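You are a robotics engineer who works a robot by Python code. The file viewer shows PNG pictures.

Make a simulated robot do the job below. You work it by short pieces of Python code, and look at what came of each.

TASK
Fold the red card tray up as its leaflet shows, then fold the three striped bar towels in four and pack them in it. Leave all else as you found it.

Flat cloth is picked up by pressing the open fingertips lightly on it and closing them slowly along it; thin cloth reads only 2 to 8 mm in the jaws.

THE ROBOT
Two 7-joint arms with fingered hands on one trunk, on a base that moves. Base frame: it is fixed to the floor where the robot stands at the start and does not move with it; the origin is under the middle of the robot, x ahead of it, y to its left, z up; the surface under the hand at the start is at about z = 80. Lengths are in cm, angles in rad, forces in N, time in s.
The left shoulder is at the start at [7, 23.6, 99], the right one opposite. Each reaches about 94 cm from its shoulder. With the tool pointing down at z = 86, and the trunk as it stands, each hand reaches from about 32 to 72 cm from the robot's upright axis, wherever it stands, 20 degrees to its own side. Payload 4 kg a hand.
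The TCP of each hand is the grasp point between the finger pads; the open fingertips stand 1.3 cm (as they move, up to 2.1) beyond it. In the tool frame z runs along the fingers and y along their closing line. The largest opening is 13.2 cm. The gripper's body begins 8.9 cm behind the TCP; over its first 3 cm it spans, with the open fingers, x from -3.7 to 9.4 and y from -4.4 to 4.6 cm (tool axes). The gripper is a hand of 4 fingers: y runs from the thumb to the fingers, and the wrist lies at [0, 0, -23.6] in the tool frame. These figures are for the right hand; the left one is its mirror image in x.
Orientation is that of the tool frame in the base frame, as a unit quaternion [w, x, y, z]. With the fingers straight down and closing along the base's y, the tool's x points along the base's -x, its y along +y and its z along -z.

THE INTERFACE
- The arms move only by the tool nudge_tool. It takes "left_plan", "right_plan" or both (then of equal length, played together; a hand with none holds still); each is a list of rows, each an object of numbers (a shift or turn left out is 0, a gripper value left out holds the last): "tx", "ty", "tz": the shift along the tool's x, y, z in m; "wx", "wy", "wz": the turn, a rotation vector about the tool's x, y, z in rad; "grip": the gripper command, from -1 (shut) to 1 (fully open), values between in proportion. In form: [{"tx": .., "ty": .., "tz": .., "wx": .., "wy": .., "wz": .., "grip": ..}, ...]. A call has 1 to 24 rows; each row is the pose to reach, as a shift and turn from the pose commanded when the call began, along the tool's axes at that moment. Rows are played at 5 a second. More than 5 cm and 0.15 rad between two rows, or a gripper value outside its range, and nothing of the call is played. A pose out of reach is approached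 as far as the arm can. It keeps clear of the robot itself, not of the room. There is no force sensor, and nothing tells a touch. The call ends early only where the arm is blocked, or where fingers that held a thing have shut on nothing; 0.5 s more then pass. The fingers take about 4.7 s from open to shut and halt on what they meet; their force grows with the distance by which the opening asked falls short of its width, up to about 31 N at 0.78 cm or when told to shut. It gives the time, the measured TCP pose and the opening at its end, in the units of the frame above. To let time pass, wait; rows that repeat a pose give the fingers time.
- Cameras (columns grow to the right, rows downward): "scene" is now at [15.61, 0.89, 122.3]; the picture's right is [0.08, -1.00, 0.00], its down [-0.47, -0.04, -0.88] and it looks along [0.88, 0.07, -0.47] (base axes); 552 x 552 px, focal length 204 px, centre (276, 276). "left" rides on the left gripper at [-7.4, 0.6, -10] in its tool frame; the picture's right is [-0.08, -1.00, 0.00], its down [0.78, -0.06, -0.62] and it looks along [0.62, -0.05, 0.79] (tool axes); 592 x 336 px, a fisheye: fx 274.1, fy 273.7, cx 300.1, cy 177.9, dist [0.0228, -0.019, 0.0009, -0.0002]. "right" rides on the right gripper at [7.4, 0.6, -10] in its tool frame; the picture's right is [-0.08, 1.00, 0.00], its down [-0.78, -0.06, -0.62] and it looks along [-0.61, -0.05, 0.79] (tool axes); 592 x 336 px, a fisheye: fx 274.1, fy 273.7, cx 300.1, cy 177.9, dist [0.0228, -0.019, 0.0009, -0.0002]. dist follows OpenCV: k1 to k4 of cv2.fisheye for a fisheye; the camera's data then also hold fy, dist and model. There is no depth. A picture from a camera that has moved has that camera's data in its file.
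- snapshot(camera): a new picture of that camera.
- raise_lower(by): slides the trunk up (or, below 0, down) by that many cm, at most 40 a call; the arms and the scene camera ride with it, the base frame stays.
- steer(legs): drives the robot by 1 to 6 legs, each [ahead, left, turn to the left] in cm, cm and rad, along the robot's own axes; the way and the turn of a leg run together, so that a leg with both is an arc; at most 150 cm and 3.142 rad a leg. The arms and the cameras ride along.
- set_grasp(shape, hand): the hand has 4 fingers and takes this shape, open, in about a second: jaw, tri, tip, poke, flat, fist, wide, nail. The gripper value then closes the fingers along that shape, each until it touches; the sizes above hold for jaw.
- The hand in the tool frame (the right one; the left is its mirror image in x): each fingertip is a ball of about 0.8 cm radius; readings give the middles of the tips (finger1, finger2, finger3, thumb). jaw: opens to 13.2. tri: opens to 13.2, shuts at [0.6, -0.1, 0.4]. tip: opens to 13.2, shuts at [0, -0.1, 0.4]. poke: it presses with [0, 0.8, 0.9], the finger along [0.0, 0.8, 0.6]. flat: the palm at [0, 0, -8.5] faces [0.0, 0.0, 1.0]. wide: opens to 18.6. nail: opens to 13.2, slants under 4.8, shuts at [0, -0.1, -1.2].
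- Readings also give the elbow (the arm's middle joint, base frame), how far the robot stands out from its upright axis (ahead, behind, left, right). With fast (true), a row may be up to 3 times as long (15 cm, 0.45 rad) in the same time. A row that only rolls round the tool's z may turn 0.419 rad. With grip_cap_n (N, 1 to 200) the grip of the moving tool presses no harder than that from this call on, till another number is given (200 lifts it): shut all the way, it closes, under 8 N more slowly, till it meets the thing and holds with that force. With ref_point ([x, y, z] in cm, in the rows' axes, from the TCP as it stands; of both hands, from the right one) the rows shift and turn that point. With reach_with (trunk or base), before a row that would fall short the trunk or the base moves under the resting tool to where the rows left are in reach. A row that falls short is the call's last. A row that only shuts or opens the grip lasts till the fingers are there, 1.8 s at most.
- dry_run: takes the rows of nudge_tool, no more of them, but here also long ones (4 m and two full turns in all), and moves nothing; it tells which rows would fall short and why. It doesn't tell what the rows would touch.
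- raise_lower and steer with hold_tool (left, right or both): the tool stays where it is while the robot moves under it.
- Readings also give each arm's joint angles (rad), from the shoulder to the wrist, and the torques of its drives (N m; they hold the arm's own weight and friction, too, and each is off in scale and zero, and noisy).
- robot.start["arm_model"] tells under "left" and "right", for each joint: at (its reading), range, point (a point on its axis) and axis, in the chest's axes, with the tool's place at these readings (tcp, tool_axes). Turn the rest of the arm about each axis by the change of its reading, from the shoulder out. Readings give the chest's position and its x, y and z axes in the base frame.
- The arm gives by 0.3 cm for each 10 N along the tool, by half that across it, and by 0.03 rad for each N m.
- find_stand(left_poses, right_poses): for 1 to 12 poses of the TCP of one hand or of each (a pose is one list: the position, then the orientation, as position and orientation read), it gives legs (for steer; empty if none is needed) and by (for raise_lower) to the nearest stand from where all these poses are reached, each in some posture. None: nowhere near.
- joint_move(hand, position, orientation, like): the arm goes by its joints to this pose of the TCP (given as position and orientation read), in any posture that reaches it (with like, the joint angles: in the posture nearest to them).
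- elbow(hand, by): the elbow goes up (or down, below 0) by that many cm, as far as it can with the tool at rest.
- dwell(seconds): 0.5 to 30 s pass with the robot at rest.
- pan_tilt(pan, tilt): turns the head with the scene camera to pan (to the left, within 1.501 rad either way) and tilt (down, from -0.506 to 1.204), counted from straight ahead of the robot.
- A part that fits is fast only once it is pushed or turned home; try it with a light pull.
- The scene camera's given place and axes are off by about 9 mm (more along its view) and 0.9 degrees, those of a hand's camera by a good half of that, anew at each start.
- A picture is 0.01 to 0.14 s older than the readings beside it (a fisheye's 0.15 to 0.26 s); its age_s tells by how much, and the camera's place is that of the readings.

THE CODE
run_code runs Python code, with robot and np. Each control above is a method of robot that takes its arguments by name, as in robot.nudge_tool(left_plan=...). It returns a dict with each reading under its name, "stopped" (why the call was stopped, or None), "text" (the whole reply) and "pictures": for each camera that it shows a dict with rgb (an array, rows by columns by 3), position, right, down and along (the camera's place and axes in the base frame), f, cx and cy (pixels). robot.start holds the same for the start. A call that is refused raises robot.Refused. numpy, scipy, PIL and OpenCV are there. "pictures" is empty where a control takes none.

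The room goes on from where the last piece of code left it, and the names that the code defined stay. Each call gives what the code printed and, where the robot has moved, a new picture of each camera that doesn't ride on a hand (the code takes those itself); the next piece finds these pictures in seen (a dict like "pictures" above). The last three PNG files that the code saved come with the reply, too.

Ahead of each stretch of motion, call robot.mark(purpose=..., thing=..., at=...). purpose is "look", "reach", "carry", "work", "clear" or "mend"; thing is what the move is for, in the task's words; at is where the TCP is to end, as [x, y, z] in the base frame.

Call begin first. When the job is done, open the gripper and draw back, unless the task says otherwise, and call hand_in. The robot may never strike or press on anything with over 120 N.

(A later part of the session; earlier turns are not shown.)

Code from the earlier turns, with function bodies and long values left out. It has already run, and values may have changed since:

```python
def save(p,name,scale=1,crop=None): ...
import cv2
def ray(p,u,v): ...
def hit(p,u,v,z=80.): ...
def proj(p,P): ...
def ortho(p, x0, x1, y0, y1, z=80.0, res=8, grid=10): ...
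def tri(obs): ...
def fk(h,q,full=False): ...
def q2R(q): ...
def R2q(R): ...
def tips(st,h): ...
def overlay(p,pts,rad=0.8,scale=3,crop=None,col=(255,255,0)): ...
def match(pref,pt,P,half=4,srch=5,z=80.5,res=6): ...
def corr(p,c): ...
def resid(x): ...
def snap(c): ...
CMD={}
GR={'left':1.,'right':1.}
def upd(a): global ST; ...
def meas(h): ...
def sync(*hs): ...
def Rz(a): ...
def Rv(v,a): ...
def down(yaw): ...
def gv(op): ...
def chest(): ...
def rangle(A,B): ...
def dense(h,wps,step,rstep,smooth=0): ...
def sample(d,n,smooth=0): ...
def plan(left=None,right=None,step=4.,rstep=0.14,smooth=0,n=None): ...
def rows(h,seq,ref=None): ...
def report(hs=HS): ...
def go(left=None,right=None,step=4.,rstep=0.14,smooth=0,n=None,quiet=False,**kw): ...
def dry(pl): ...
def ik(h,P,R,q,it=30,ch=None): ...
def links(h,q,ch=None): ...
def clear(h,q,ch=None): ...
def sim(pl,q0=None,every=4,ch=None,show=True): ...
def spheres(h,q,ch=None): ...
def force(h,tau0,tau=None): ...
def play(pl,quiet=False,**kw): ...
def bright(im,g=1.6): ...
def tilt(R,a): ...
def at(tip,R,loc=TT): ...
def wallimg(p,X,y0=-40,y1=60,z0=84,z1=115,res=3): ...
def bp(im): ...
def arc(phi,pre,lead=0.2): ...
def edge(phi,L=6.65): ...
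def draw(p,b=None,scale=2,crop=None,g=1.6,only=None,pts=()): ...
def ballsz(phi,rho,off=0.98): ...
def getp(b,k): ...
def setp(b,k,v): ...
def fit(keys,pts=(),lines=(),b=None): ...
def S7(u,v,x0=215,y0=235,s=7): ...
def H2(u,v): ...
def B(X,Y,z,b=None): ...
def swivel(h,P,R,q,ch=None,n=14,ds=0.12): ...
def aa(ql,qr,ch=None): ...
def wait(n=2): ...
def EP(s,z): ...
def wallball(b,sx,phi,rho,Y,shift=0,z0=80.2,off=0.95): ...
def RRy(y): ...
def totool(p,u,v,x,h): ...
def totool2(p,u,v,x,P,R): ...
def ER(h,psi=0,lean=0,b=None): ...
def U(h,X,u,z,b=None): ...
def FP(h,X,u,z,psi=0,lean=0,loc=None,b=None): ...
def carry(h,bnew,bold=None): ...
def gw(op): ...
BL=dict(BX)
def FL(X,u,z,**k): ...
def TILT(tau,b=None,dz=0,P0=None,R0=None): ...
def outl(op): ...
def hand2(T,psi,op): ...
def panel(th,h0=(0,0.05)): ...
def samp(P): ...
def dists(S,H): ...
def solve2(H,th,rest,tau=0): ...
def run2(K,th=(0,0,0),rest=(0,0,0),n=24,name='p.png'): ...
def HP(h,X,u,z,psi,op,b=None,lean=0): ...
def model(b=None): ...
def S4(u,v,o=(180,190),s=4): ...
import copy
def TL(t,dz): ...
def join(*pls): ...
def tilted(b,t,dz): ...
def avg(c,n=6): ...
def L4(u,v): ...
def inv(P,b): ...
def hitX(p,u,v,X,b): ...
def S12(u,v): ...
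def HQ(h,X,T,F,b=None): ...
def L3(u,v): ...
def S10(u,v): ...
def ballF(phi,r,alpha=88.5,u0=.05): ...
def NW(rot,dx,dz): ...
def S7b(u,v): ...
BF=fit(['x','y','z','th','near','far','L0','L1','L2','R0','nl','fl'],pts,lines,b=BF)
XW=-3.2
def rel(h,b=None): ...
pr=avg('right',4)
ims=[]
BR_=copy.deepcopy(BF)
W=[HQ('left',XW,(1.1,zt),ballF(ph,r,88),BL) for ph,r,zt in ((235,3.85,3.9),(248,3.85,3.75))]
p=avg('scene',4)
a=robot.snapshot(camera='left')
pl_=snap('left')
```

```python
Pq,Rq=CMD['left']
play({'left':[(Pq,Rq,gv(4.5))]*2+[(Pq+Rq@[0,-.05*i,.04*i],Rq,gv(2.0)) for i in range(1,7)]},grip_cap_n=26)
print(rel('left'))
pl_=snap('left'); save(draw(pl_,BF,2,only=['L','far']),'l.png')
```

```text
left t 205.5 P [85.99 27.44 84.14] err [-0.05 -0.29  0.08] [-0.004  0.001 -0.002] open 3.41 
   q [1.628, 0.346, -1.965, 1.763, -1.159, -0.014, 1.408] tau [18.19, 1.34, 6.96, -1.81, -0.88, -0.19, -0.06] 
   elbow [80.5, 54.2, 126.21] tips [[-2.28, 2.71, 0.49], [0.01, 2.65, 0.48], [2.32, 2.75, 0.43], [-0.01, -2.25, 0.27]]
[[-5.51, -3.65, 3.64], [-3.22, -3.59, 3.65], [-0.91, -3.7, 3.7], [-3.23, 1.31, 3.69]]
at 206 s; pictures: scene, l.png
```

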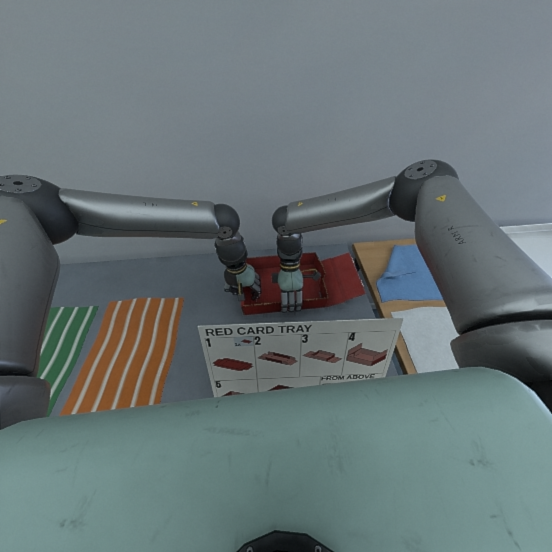

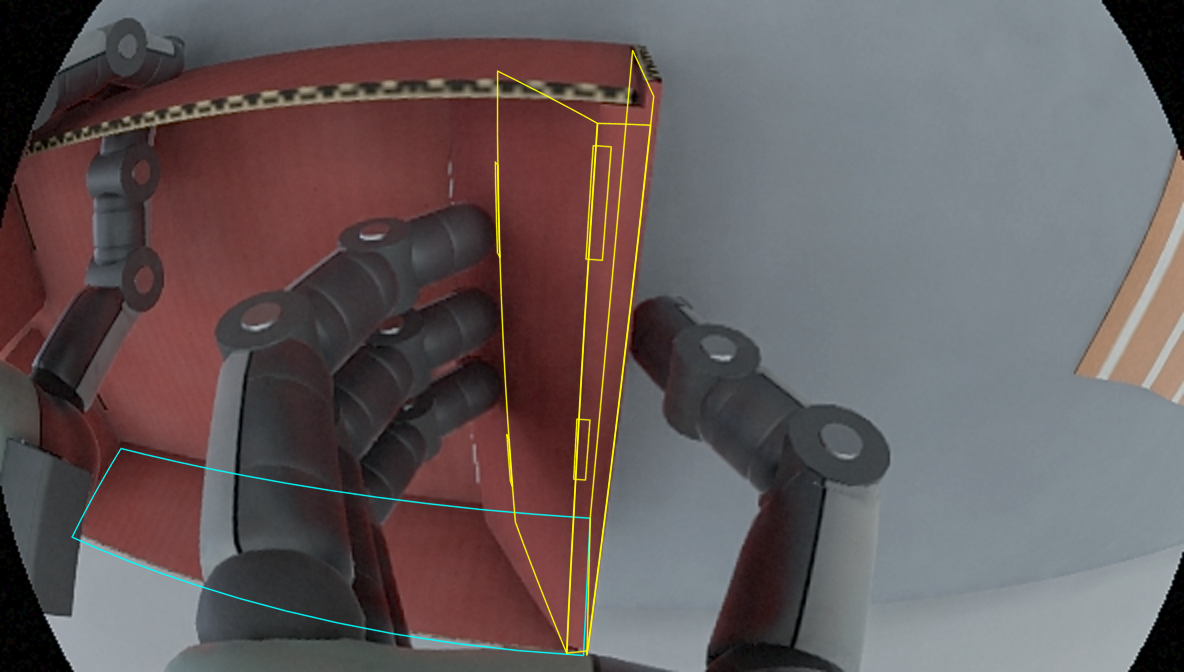

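```python
Pq,Rq=CMD['left']; UYl=Rz(BL['th'])@[0,1,0]
play({'left':[(Pq+UYl*.1*i+[0,0,-.08*i],Rq,-1) for i in range(1,9)]},grip_cap_n=26)
print(rel('left'))
pl_=snap('left'); BF.update(L=[89,88,88]); save(draw(pl_,BF,2,only=['L','far']),'l.png')
p=avg('scene',3); save(bright(p,2.0),'s.png',7,crop=(230,240,380,325))
```

```text
left t 210.2 P [86.04 28.24 83.49] err [-0.06 -0.29  0.07] [-0.004  0.003 -0.002] open 3.11 
   q [1.618, 0.365, -1.974, 1.766, -1.148, -0.024, 1.391] tau [18.43, 1.17, 6.4, -1.83, -1.31, -0.33, -0.04] 
   elbow [80.39, 54.91, 125.79] tips [[-2.29, 2.52, 0.5], [-0.01, 2.54, 0.44], [2.3, 2.5, 0.52], [0.0, -1.96, 0.24]]
[[-5.53, -2.66, 2.98], [-3.25, -2.68, 3.04], [-0.94, -2.65, 2.95], [-3.23, 1.82, 3.08]]
at 210 s; pictures: scene, l.png, s.png
```

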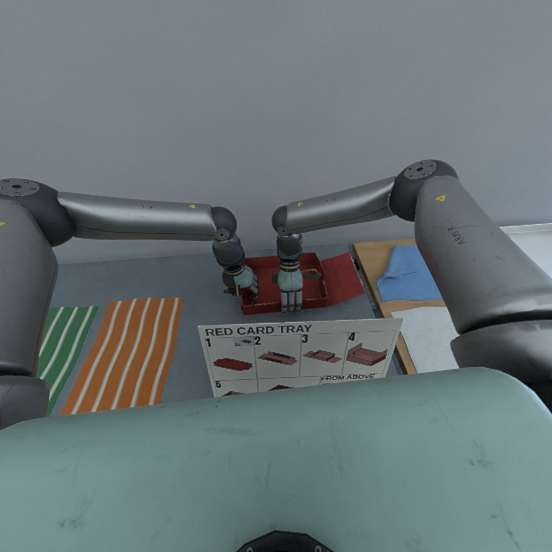

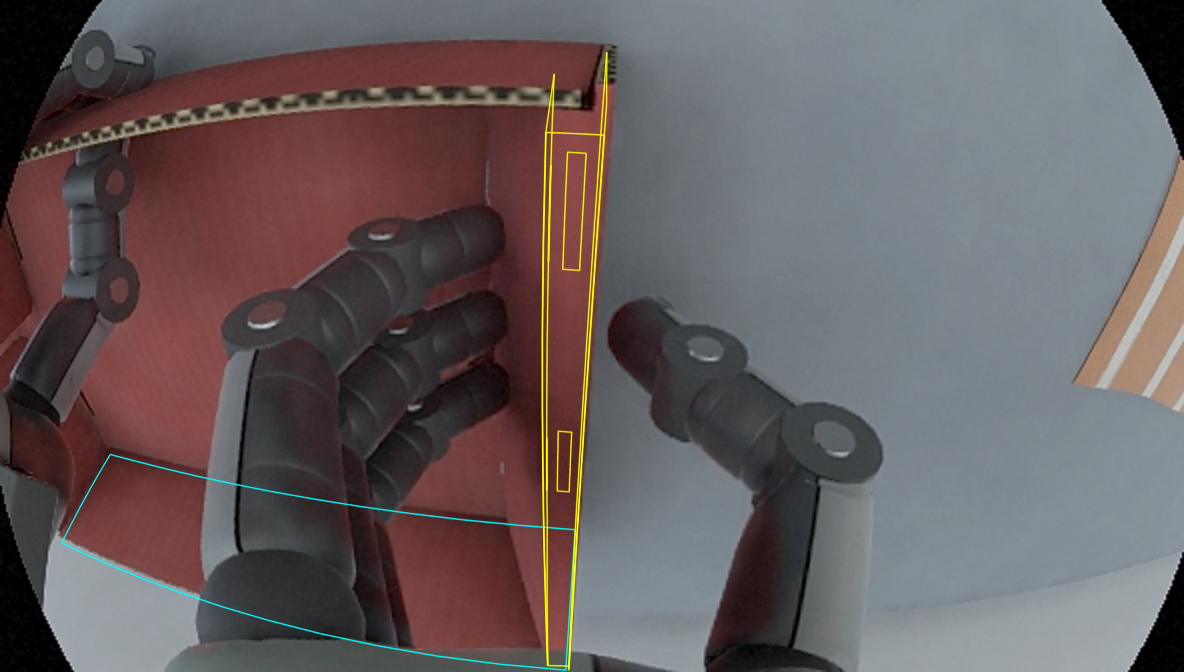

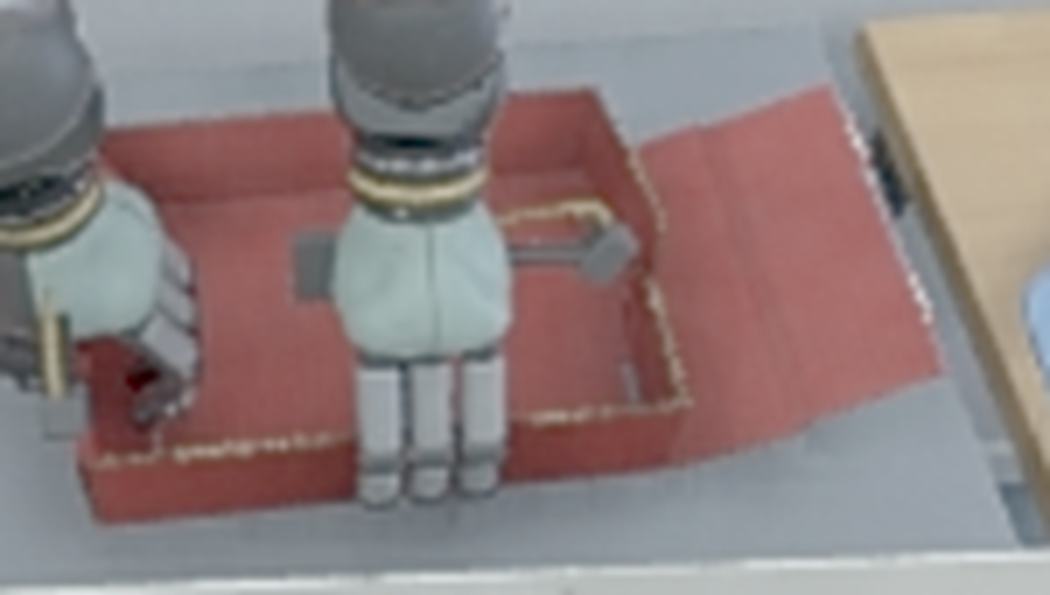

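```python
Pq,Rq=CMD['left']
play({'left':[(Pq+UYl*.2*i+[0,0,-.04*i],Rq,-1) for i in range(1,7)]},grip_cap_n=26)
print(rel('left')); report(['right'])
pl_=snap('left'); BF.update(L=[89,89,90]); save(draw(pl_,BF,2,only=['L','far']),'l.png')
p=avg('scene',3); save(bright(p,2.0),'s.png',7,crop=(230,240,380,325))
pr=avg('right',2); save(bright(pr,2),'r.png',4,crop=(100,240,400,336))
```

```text
left t 212.2 P [85.95 28.84 83.48] err [-0.23 -0.89  0.3 ] [-0.02   0.002 -0.004] open 2.27 
   q [1.618, 0.394, -1.974, 1.784, -1.136, -0.031, 1.374] tau [17.27, 5.25, -0.3, -2.86, -4.98, -1.42, -0.06] 
   elbow [80.21, 55.9, 125.8] tips [[-2.36, 2.33, 0.5], [-0.03, 2.25, 0.49], [2.33, 2.21, 0.48], [-0.01, -1.19, 0.03]]
[[-5.74, -1.88, 3.0], [-3.41, -1.81, 3.0], [-1.05, -1.77, 3.01], [-3.37, 1.65, 3.29]]
right t 212.2 P [78.8  13.79 82.41] err [0.09 0.5  0.11] [ 0.013 -0.012 -0.   ] open 0.07 
   q [1.607, 0.223, -2.119, 1.478, -1.185, 0.557, -0.347] tau [18.96, 3.81, 2.66, 0.42, -3.79, 0.04, 0.12] 
   elbow [76.5, -6.89, 125.11] tips [[2.24, 0.66, 0.5], [-0.05, 0.61, 0.51], [-2.36, 0.72, 0.38], [0.04, -0.96, 0.3]]
at 212 s; pictures: scene, l.png, s.png, r.png
```

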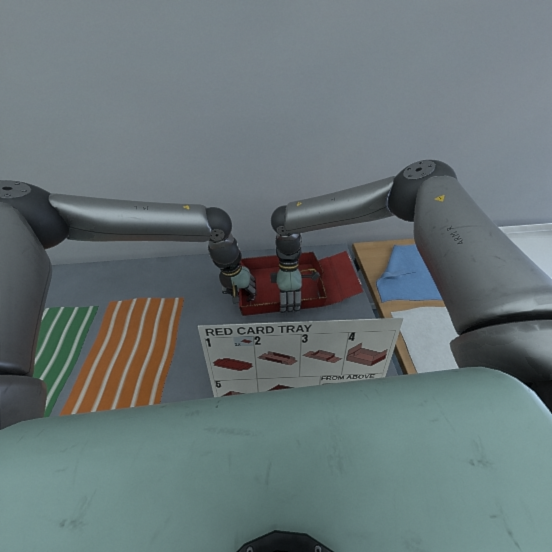

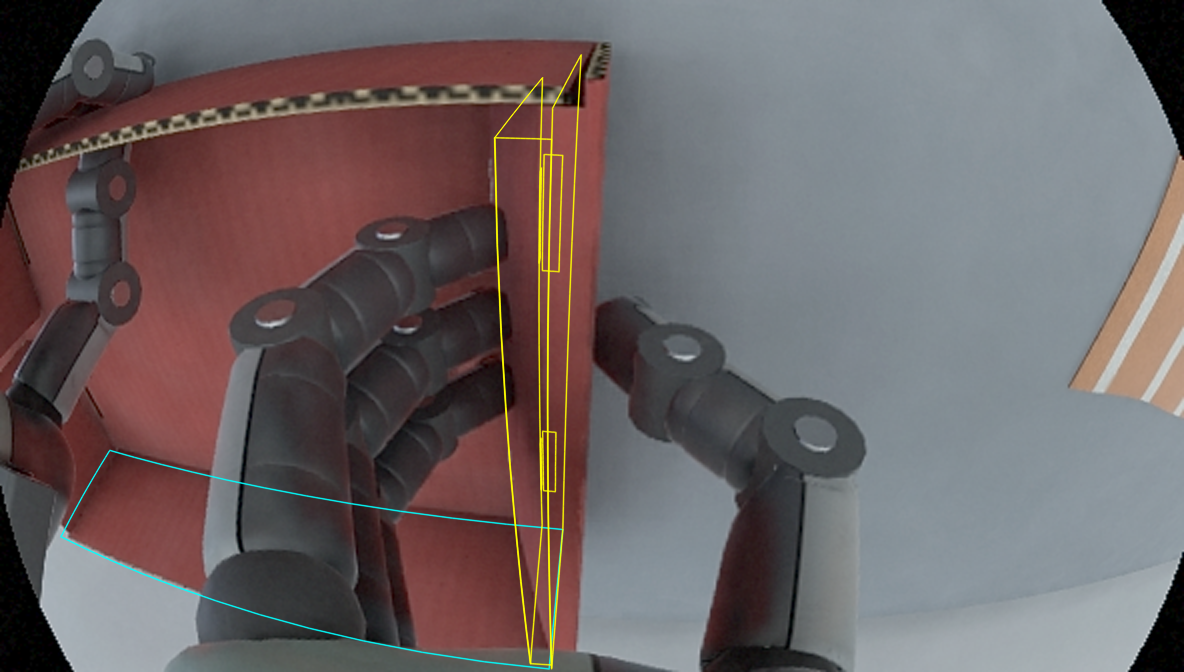

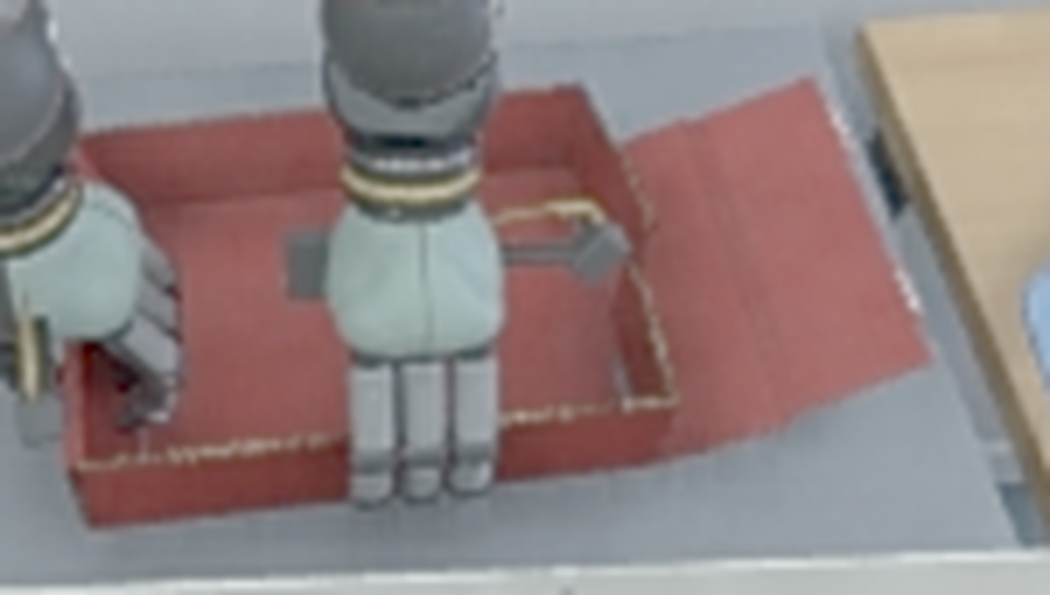

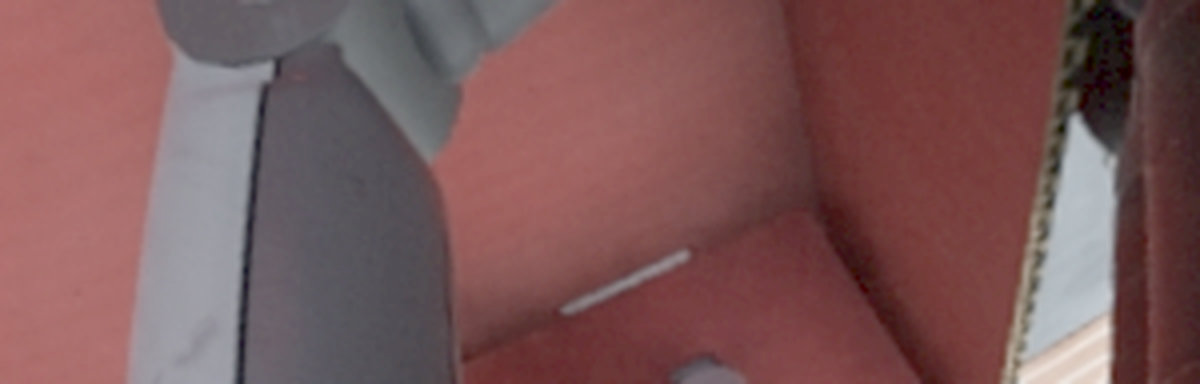

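```python
Pq,Rq=CMD['left']; tloc=np.array([0,-.5,.1]); Tq=Pq+Rq@tloc
rows_=[]
for i in range(1,6):
    R=tilt(Rq,-np.radians(2.6*i)); rows_.append((Tq+[0,0,.075*i]-R@tloc,R,-1))
play({'left':rows_},grip_cap_n=26)
print(rel('left')); report(['right'])
pl_=snap('left'); save(bright(pl_,1.6),'l.png',2)
p=avg('scene',3); save(bright(p,2.0),'s.png',7,crop=(230,240,380,325))
pr=avg('right',2); save(bright(pr,2),'r.png',4,crop=(100,240,400,336))
```

```text
left t 213.6 P [85.9  29.29 83.49] err [-0.28 -0.47 -0.18] [-0.004  0.003 -0.003] open 2.16 
   q [1.574, 0.588, -1.957, 1.857, -0.953, -0.021, 1.237] tau [21.16, 4.02, 8.24, -2.96, -1.79, -1.31, -0.13] 
   elbow [77.99, 62.31, 124.49] tips [[-2.31, 2.02, 0.48], [0.03, 2.14, 0.56], [2.36, 2.02, 0.48], [-0.01, -0.87, -0.11]]
[[-5.77, -1.16, 3.45], [-3.43, -1.3, 3.4], [-1.1, -1.17, 3.44], [-3.46, 1.78, 3.27]]
right t 213.6 P [78.85 13.87 82.49] err [0.14 0.58 0.19] [ 0.013 -0.012  0.003] open 0.07 
   q [1.607, 0.223, -2.119, 1.478, -1.185, 0.555, -0.349] tau [18.29, 4.16, 2.64, 0.78, -3.53, -0.05, 0.14] 
   elbow [76.49, -6.81, 125.18] tips [[2.27, 0.43, 0.49], [-0.05, 0.61, 0.51], [-2.27, 0.71, 0.46], [0.04, -0.96, 0.3]]
at 215 s; pictures: scene, l.png, s.png, r.png
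```

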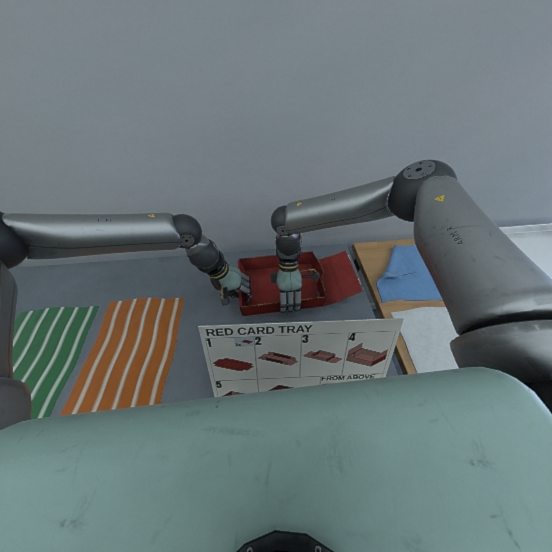

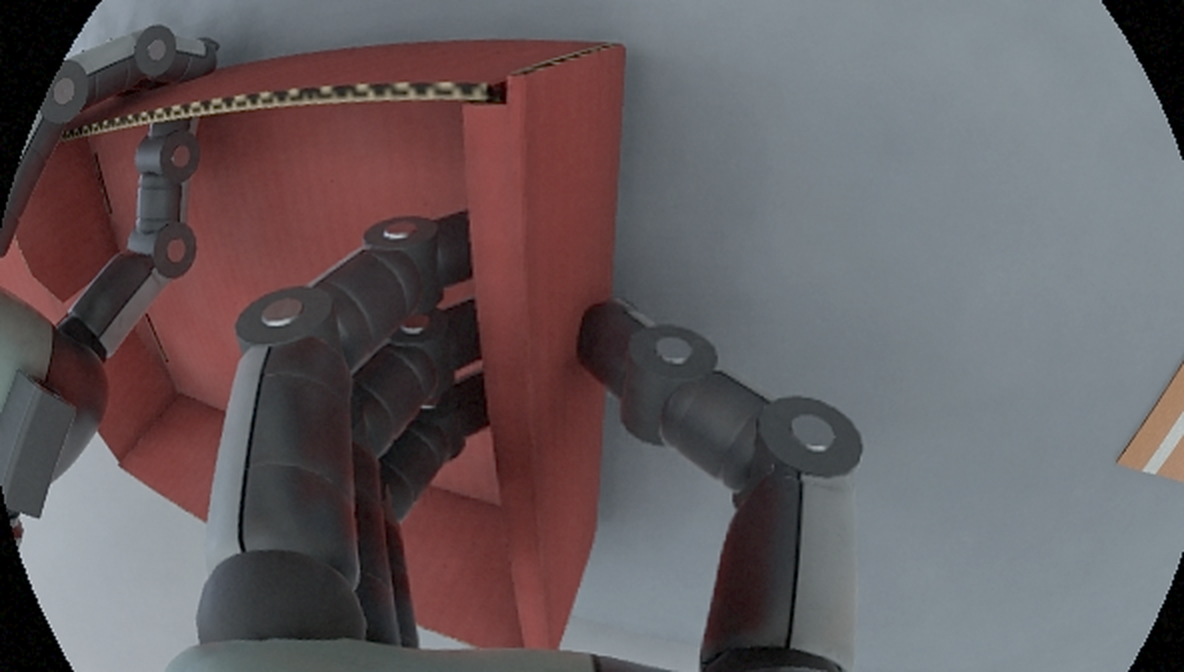

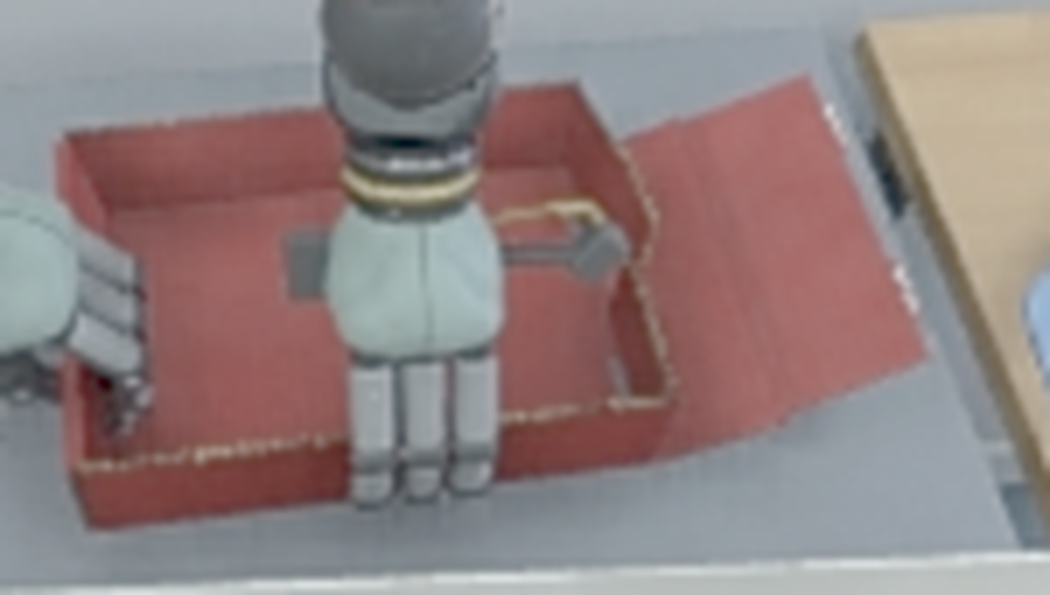

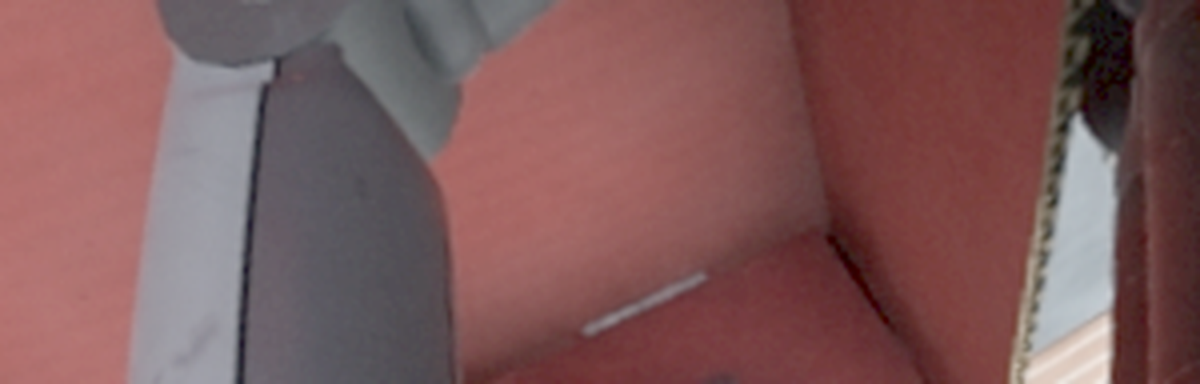

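```python
Pq,Rq=CMD['left']; Tq=Pq+Rq@tloc
rows_=[]
for i in range(1,5):
    R=tilt(Rq,-np.radians(2.*i)); rows_.append((Tq+UYl*.06*i+[0,0,-.02*i]-R@tloc,R,-1))
play({'left':rows_},grip_cap_n=26)
print(rel('left')); report(['right'])
pl_=snap('left'); save(bright(pl_,1.6),'l.png',2)
p=avg('scene',3); save(bright(p,2.0),'s.png',7,crop=(230,240,380,325))
pr=avg('right',2); save(bright(pr,2),'r.png',4,crop=(100,240,400,336))
```

```text
left t 216.2 P [85.85 29.58 83.38] err [-0.35 -0.46 -0.27] [ 0.002  0.006 -0.001] open 1.8 
   q [1.527, 0.698, -1.937, 1.874, -0.841, 0.017, 1.134] tau [20.68, 4.12, 9.52, -2.39, -1.17, -1.25, -0.01] 
   elbow [76.09, 65.69, 123.21] tips [[-2.28, 1.85, 0.35], [-0.04, 1.66, 0.44], [2.34, 1.63, 0.38], [-0.01, -0.59, -0.07]]
[[-5.8, -0.64, 3.68], [-3.56, -0.5, 3.51], [-1.18, -0.46, 3.54], [-3.53, 1.77, 3.12]]
right t 216.2 P [78.85 13.88 82.5 ] err [0.14 0.59 0.2 ] [ 0.015 -0.011  0.002] open 0.07 
   q [1.607, 0.222, -2.119, 1.478, -1.185, 0.557, -0.349] tau [18.54, 4.32, 2.22, 0.79, -3.56, -0.44, 0.25] 
   elbow [76.49, -6.81, 125.18] tips [[2.27, 0.43, 0.49], [-0.05, 0.61, 0.51], [-2.24, 0.73, 0.43], [0.04, -0.96, 0.3]]
at 216 s; pictures: scene, l.png, s.png, r.png
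```

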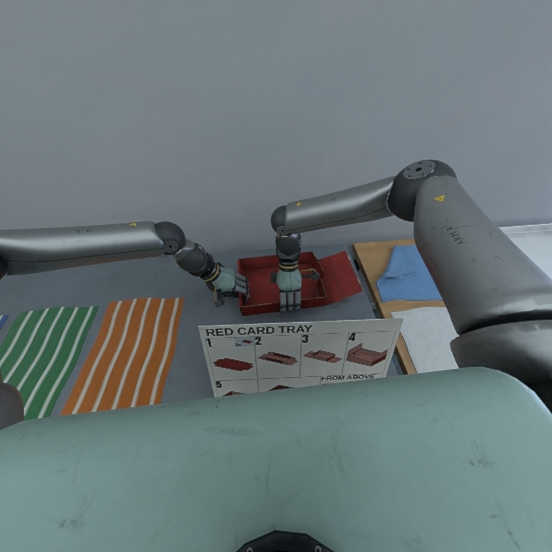

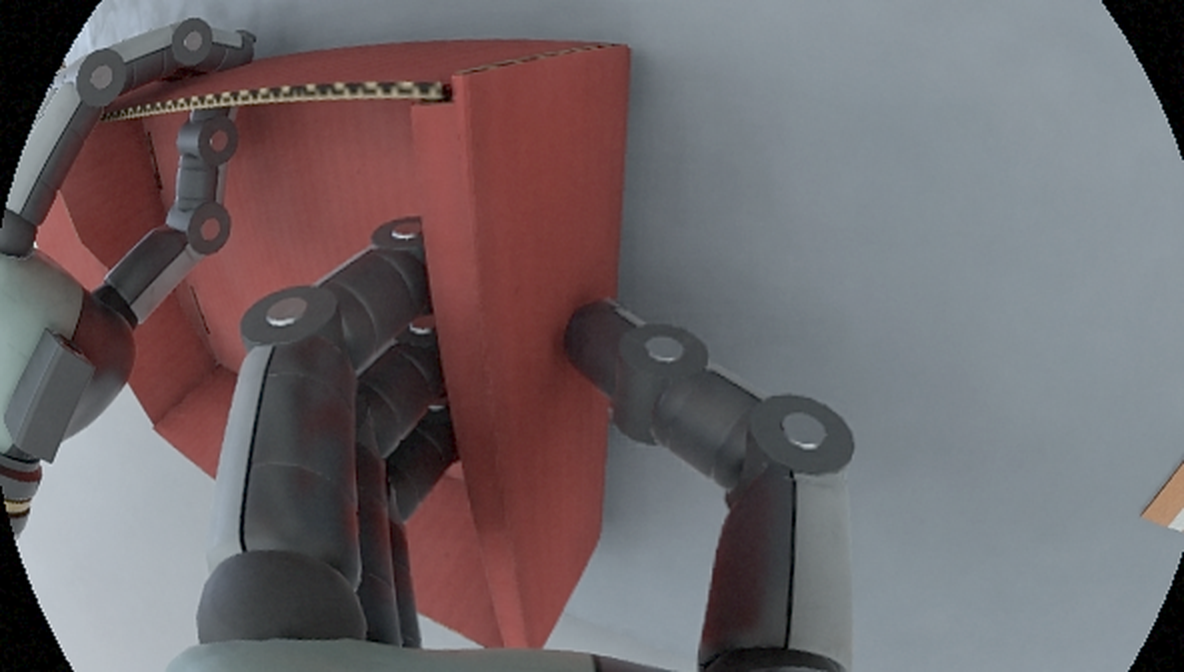

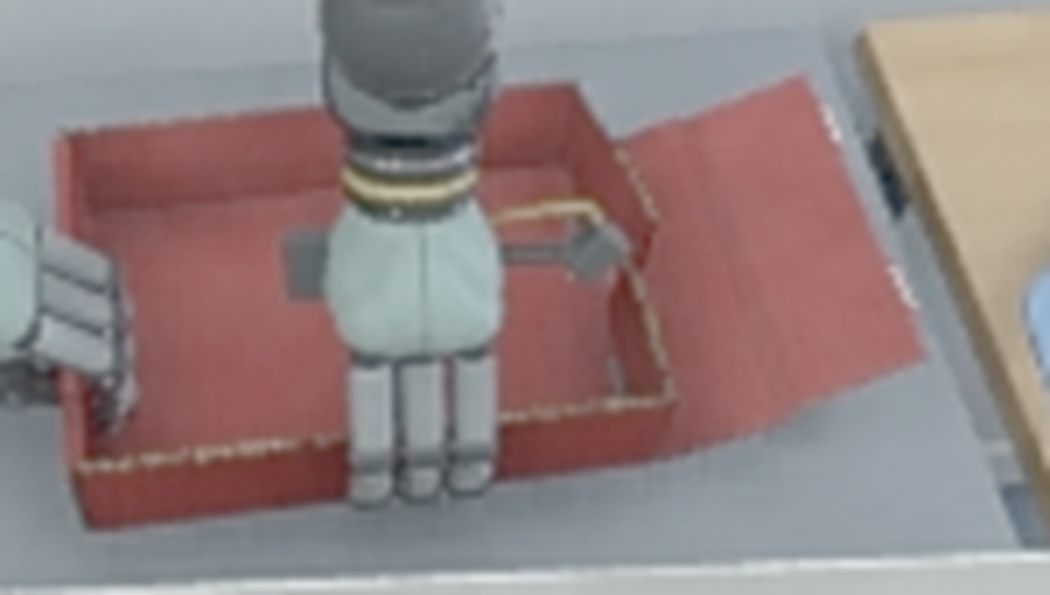

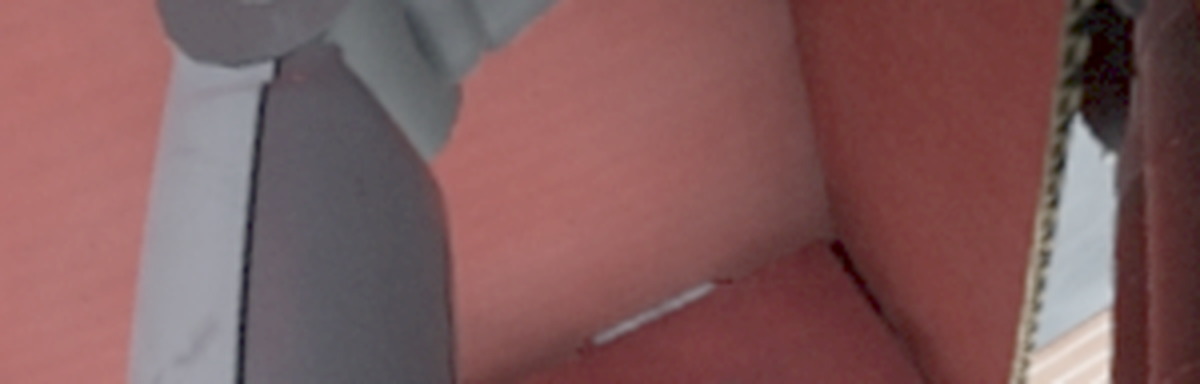

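```python
Pq,Rq=CMD['left']; tloc=np.array([0,.5,.15]); Tq=Pq+Rq@tloc
rows_=[]
for i in range(1,7):
    R=tilt(Rq,np.radians(3.5*i)); rows_.append((Tq-UYl*.11*i+[0,0,-.13*i]-R@tloc,R,-1))
play({'left':rows_},grip_cap_n=26)
print(rel('left')); report(['right'])
pl_=snap('left'); save(bright(pl_,1.6),'l.png',2)
p=avg('scene',3); save(bright(p,2.0),'s.png',7,crop=(230,240,380,325))
pr=avg('right',2); save(bright(pr,2),'r.png',4,crop=(100,240,400,336))
```

```text
left t 217.9 P [85.96 29.01 83.34] err [-0.2  -0.36  0.28] [-0.008  0.005 -0.004] open 1.45 
   q [1.616, 0.384, -1.983, 1.775, -1.14, -0.03, 1.377] tau [18.27, 2.08, 4.57, -2.74, -1.51, -1.03, -0.05] 
   elbow [80.22, 55.61, 125.88] tips [[-2.32, 1.4, 0.36], [0.02, 1.29, 0.3], [2.28, 1.35, 0.33], [-0.06, -0.76, 0.04]]
[[-5.7, -0.77, 2.94], [-3.36, -0.66, 2.99], [-1.1, -0.73, 2.95], [-3.43, 1.39, 3.17]]
right t 217.9 P [78.79 13.72 82.39] err [0.08 0.43 0.09] [ 0.01  -0.012  0.001] open 0.06 
   q [1.606, 0.222, -2.122, 1.475, -1.185, 0.555, -0.349] tau [19.6, 3.76, 4.21, 1.29, -2.53, 0.2, 0.13] 
   elbow [76.49, -6.81, 125.18] tips [[2.27, 0.43, 0.49], [-0.05, 0.61, 0.51], [-2.24, 0.73, 0.43], [0.04, -0.96, 0.3]]
at 218 s; pictures: scene, l.png, s.png, r.png
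```

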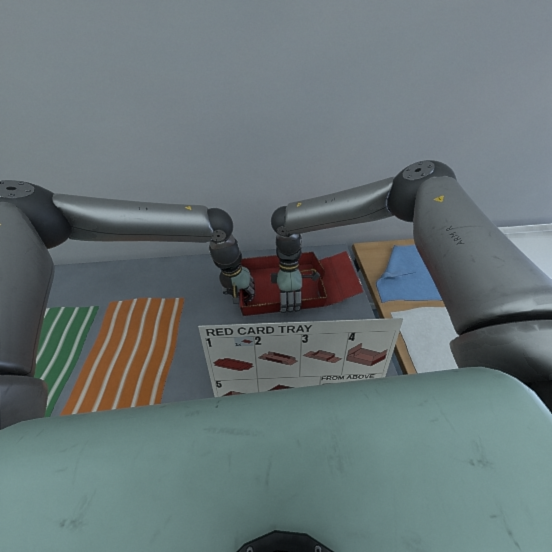

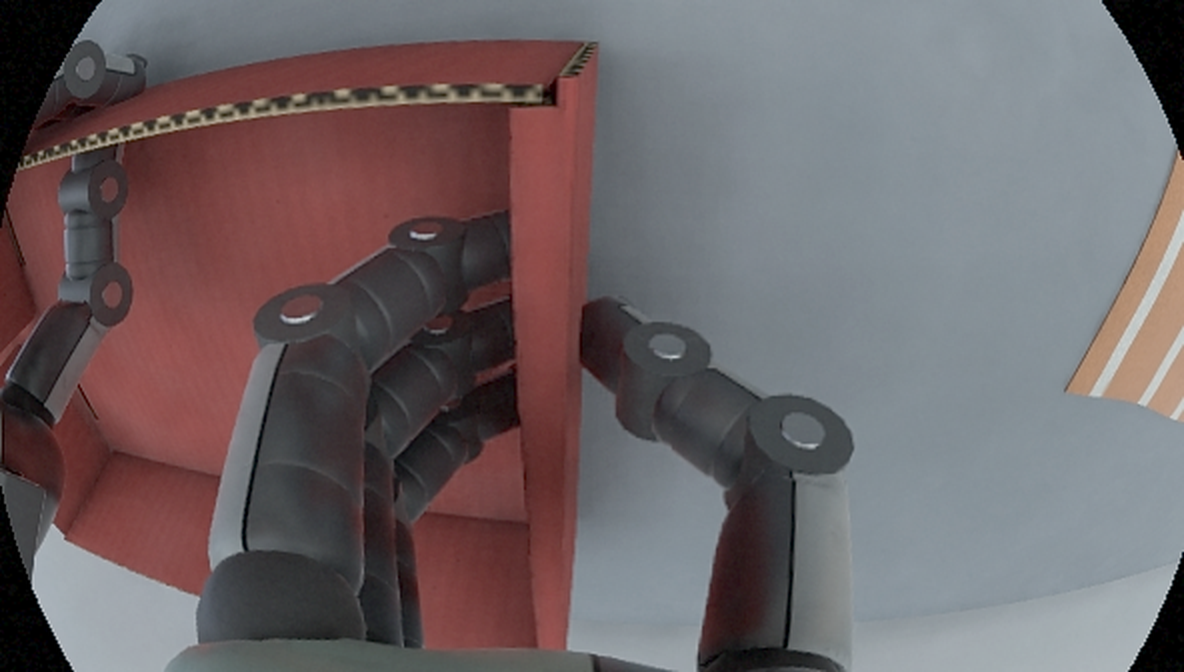

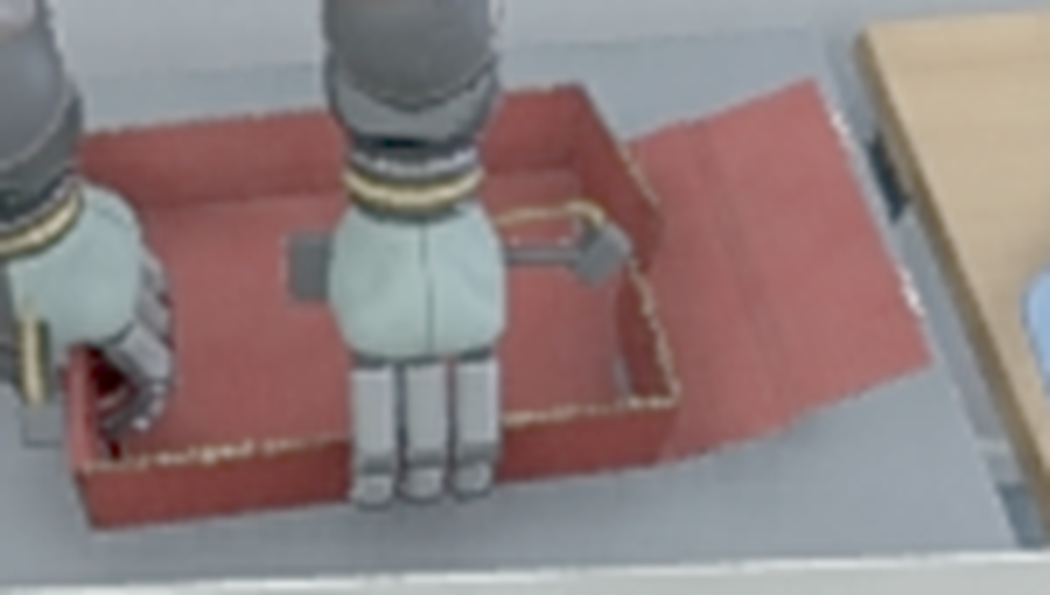

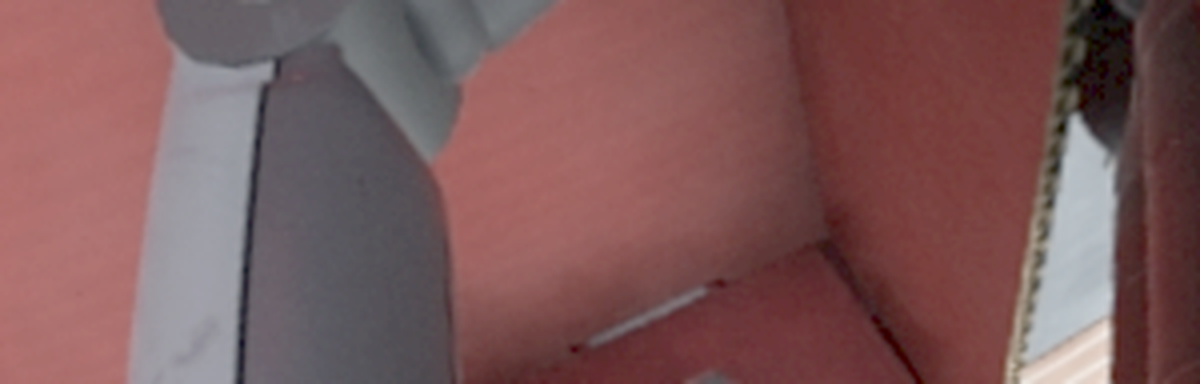

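```python
Pq,Rq=CMD['left']; Tq=Pq+Rq@tloc
rows_=[]
for i in range(0,6):
    R=tilt(Rq,np.radians(1.0*i)); rows_.append((Tq+[0,0,-.1*i]-R@tloc,R,-1))
play({'left':rows_},grip_cap_n=4)
print(rel('left')); report(['right'])
pl_=snap('left'); save(bright(pl_,1.6),'l.png',2)
pr=avg('right',4); save(bright(pr,2),'r.png',8,crop=(210,280,330,336))
```

```text
left t 219.5 P [86.06 29.09 82.62] err [-0.09 -0.26  0.02] [-0.004 -0.004 -0.002] open 1.7 
   q [1.614, 0.3, -2.002, 1.726, -1.204, -0.038, 1.419] tau [18.4, 0.76, 6.71, -1.59, -1.2, -0.19, -0.04] 
   elbow [80.8, 52.71, 125.8] tips [[-2.32, 1.68, 0.5], [0.01, 1.74, 0.49], [2.37, 1.59, 0.58], [-0.01, -1.36, 0.29]]
[[-5.6, -0.92, 1.92], [-3.27, -0.99, 1.94], [-0.91, -0.84, 1.86], [-3.28, 2.1, 2.3]]
right t 219.5 P [78.73 13.59 82.4 ] err [0.02 0.3  0.1 ] [ 0.008 -0.01   0.001] open 0.06 
   q [1.606, 0.223, -2.122, 1.48, -1.187, 0.553, -0.349] tau [19.74, 2.65, 5.4, 0.71, -1.73, 0.03, 0.15] 
   elbow [76.5, -6.91, 125.2] tips [[2.27, 0.43, 0.49], [-0.05, 0.61, 0.51], [-2.24, 0.73, 0.43], [0.04, -0.96, 0.3]]
at 222 s; pictures: scene, l.png, r.png
```

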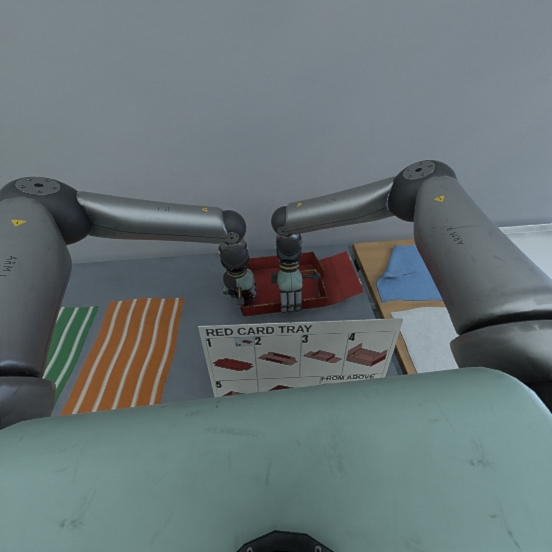

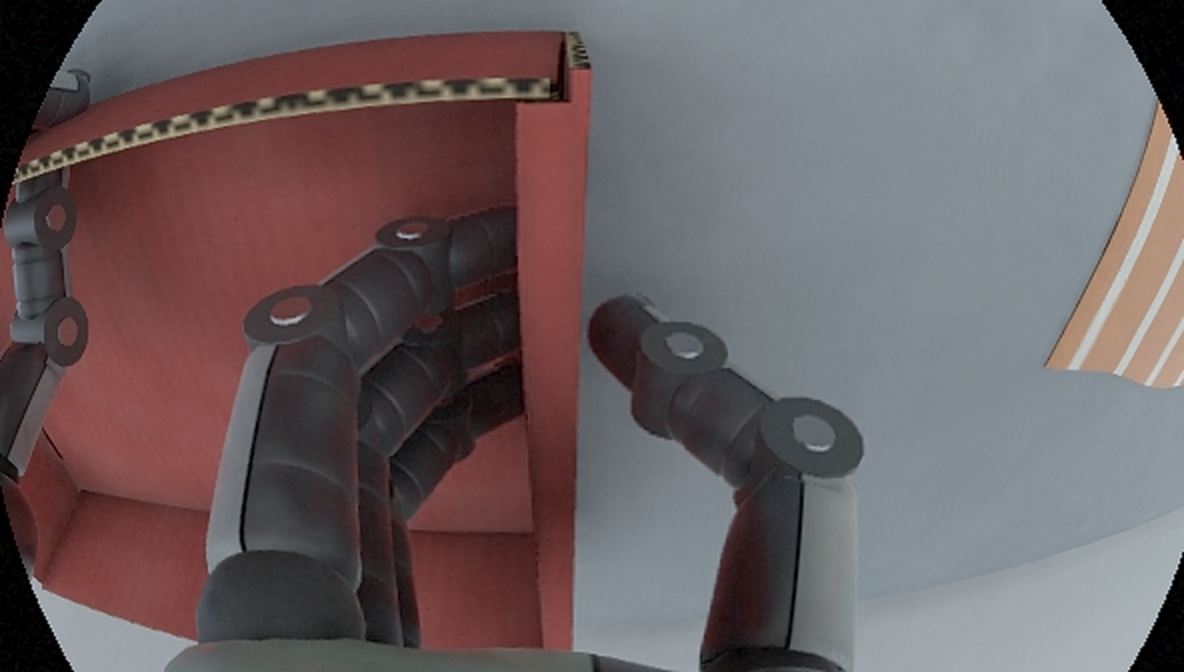

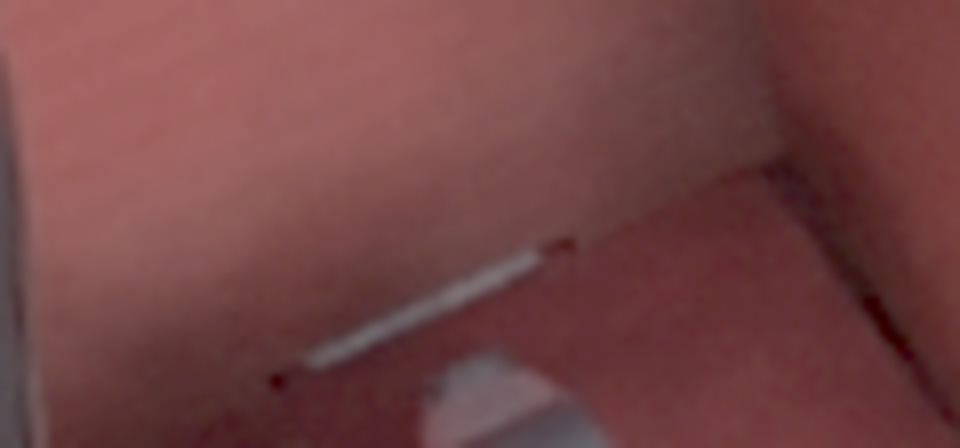

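```python
Pq,Rq=CMD['left']
play({'left':[(Pq-UYl*.2*i,Rq,gv(2.4)) for i in range(1,5)]})
print(rel('left')); report(['right'])
pl_=snap('left'); save(bright(pl_,1.6),'l.png',2)
pr=avg('right',4); save(bright(pr,2),'r.png',8,crop=(210,280,330,336))
```

```text
left t 226.0 P [86.04 28.65 82.61] err [-0.06  0.1   0.01] [ 0.    -0.004 -0.002] open 2.44 
   q [1.611, 0.284, -1.998, 1.716, -1.21, -0.037, 1.426] tau [19.77, 0.17, 9.28, -0.82, -0.04, 0.04, -0.1] 
   elbow [80.79, 52.21, 125.7] tips [[-2.38, 2.05, 0.4], [0.03, 1.96, 0.46], [2.25, 2.0, 0.52], [-0.03, -2.2, 0.31]]
[[-5.65, -1.74, 1.98], [-3.24, -1.65, 1.94], [-1.02, -1.69, 1.88], [-3.29, 2.5, 2.33]]
right t 226.0 P [78.72 13.47 82.4 ] err [0.01 0.18 0.1 ] [ 0.006 -0.007  0.   ] open 0.05 
   q [1.607, 0.225, -2.122, 1.482, -1.189, 0.553, -0.351] tau [19.63, 2.02, 6.91, -0.13, -0.75, 0.04, 0.17] 
   elbow [76.5, -6.91, 125.2] tips [[2.27, 0.43, 0.49], [-0.05, 0.61, 0.51], [-2.24, 0.73, 0.43], [0.04, -0.96, 0.3]]
at 226 s; pictures: scene, l.png, r.png
```

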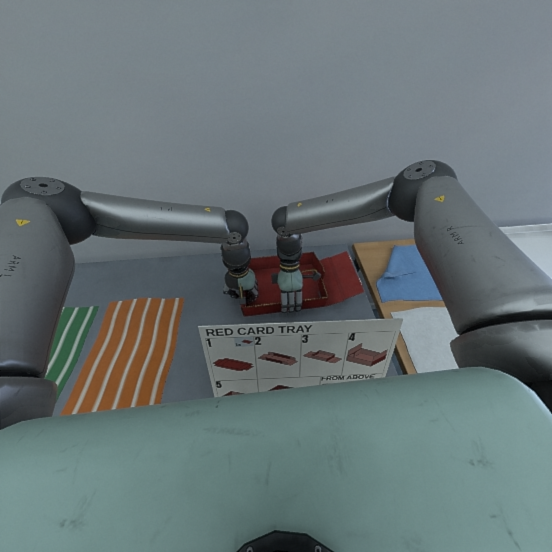

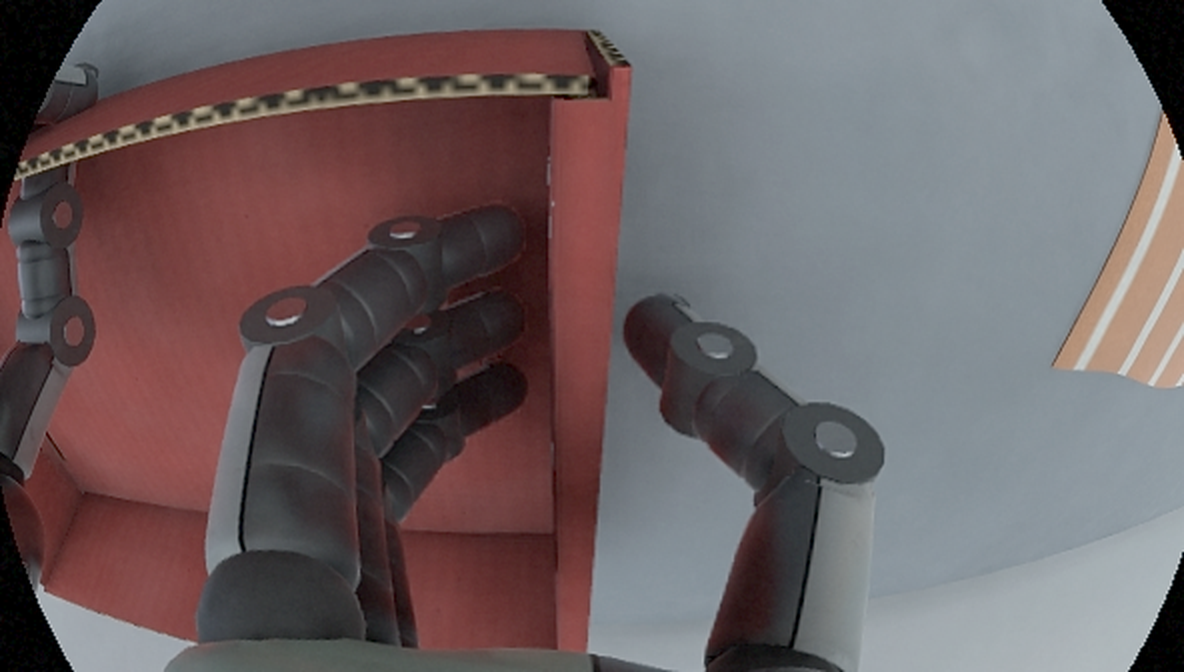

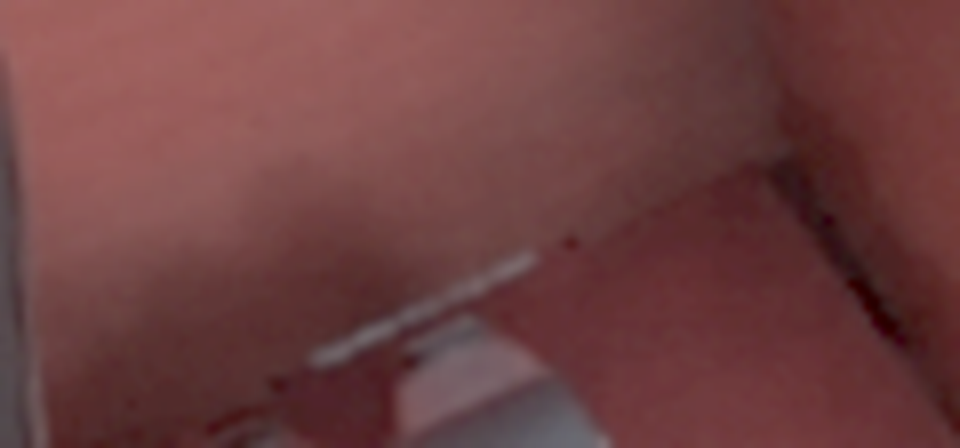

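```python
Pq,Rq=CMD['left']
robot.mark(purpose='reach',thing='locked left end of the red card tray',at=Pq.tolist())
play({'left':[(Pq+UYl*.02*i,Rq,-1) for i in range(1,7)]},grip_cap_n=20)
print(rel('left'))
p=avg('scene',5); save(bright(p,2.0),'s.png',7,crop=(230,240,380,325))
```

```text
left t 228.6 P [86.05 28.64 82.56] err [-0.06 -0.03 -0.04] [-0.002 -0.004 -0.002] open 0.54 
   q [1.609, 0.286, -1.998, 1.716, -1.208, -0.037, 1.424] tau [19.79, 0.51, 8.83, -1.15, -0.44, 0.05, -0.06] 
   elbow [80.81, 52.29, 125.6] tips [[-2.25, 1.29, 0.45], [0.01, 1.13, 0.52], [2.29, 1.18, 0.46], [0.0, -0.89, 0.33]]
[[-5.5, -0.98, 1.93], [-3.24, -0.83, 1.88], [-0.96, -0.88, 1.94], [-3.25, 1.18, 2.18]]
at 229 s; pictures: scene, s.png
```

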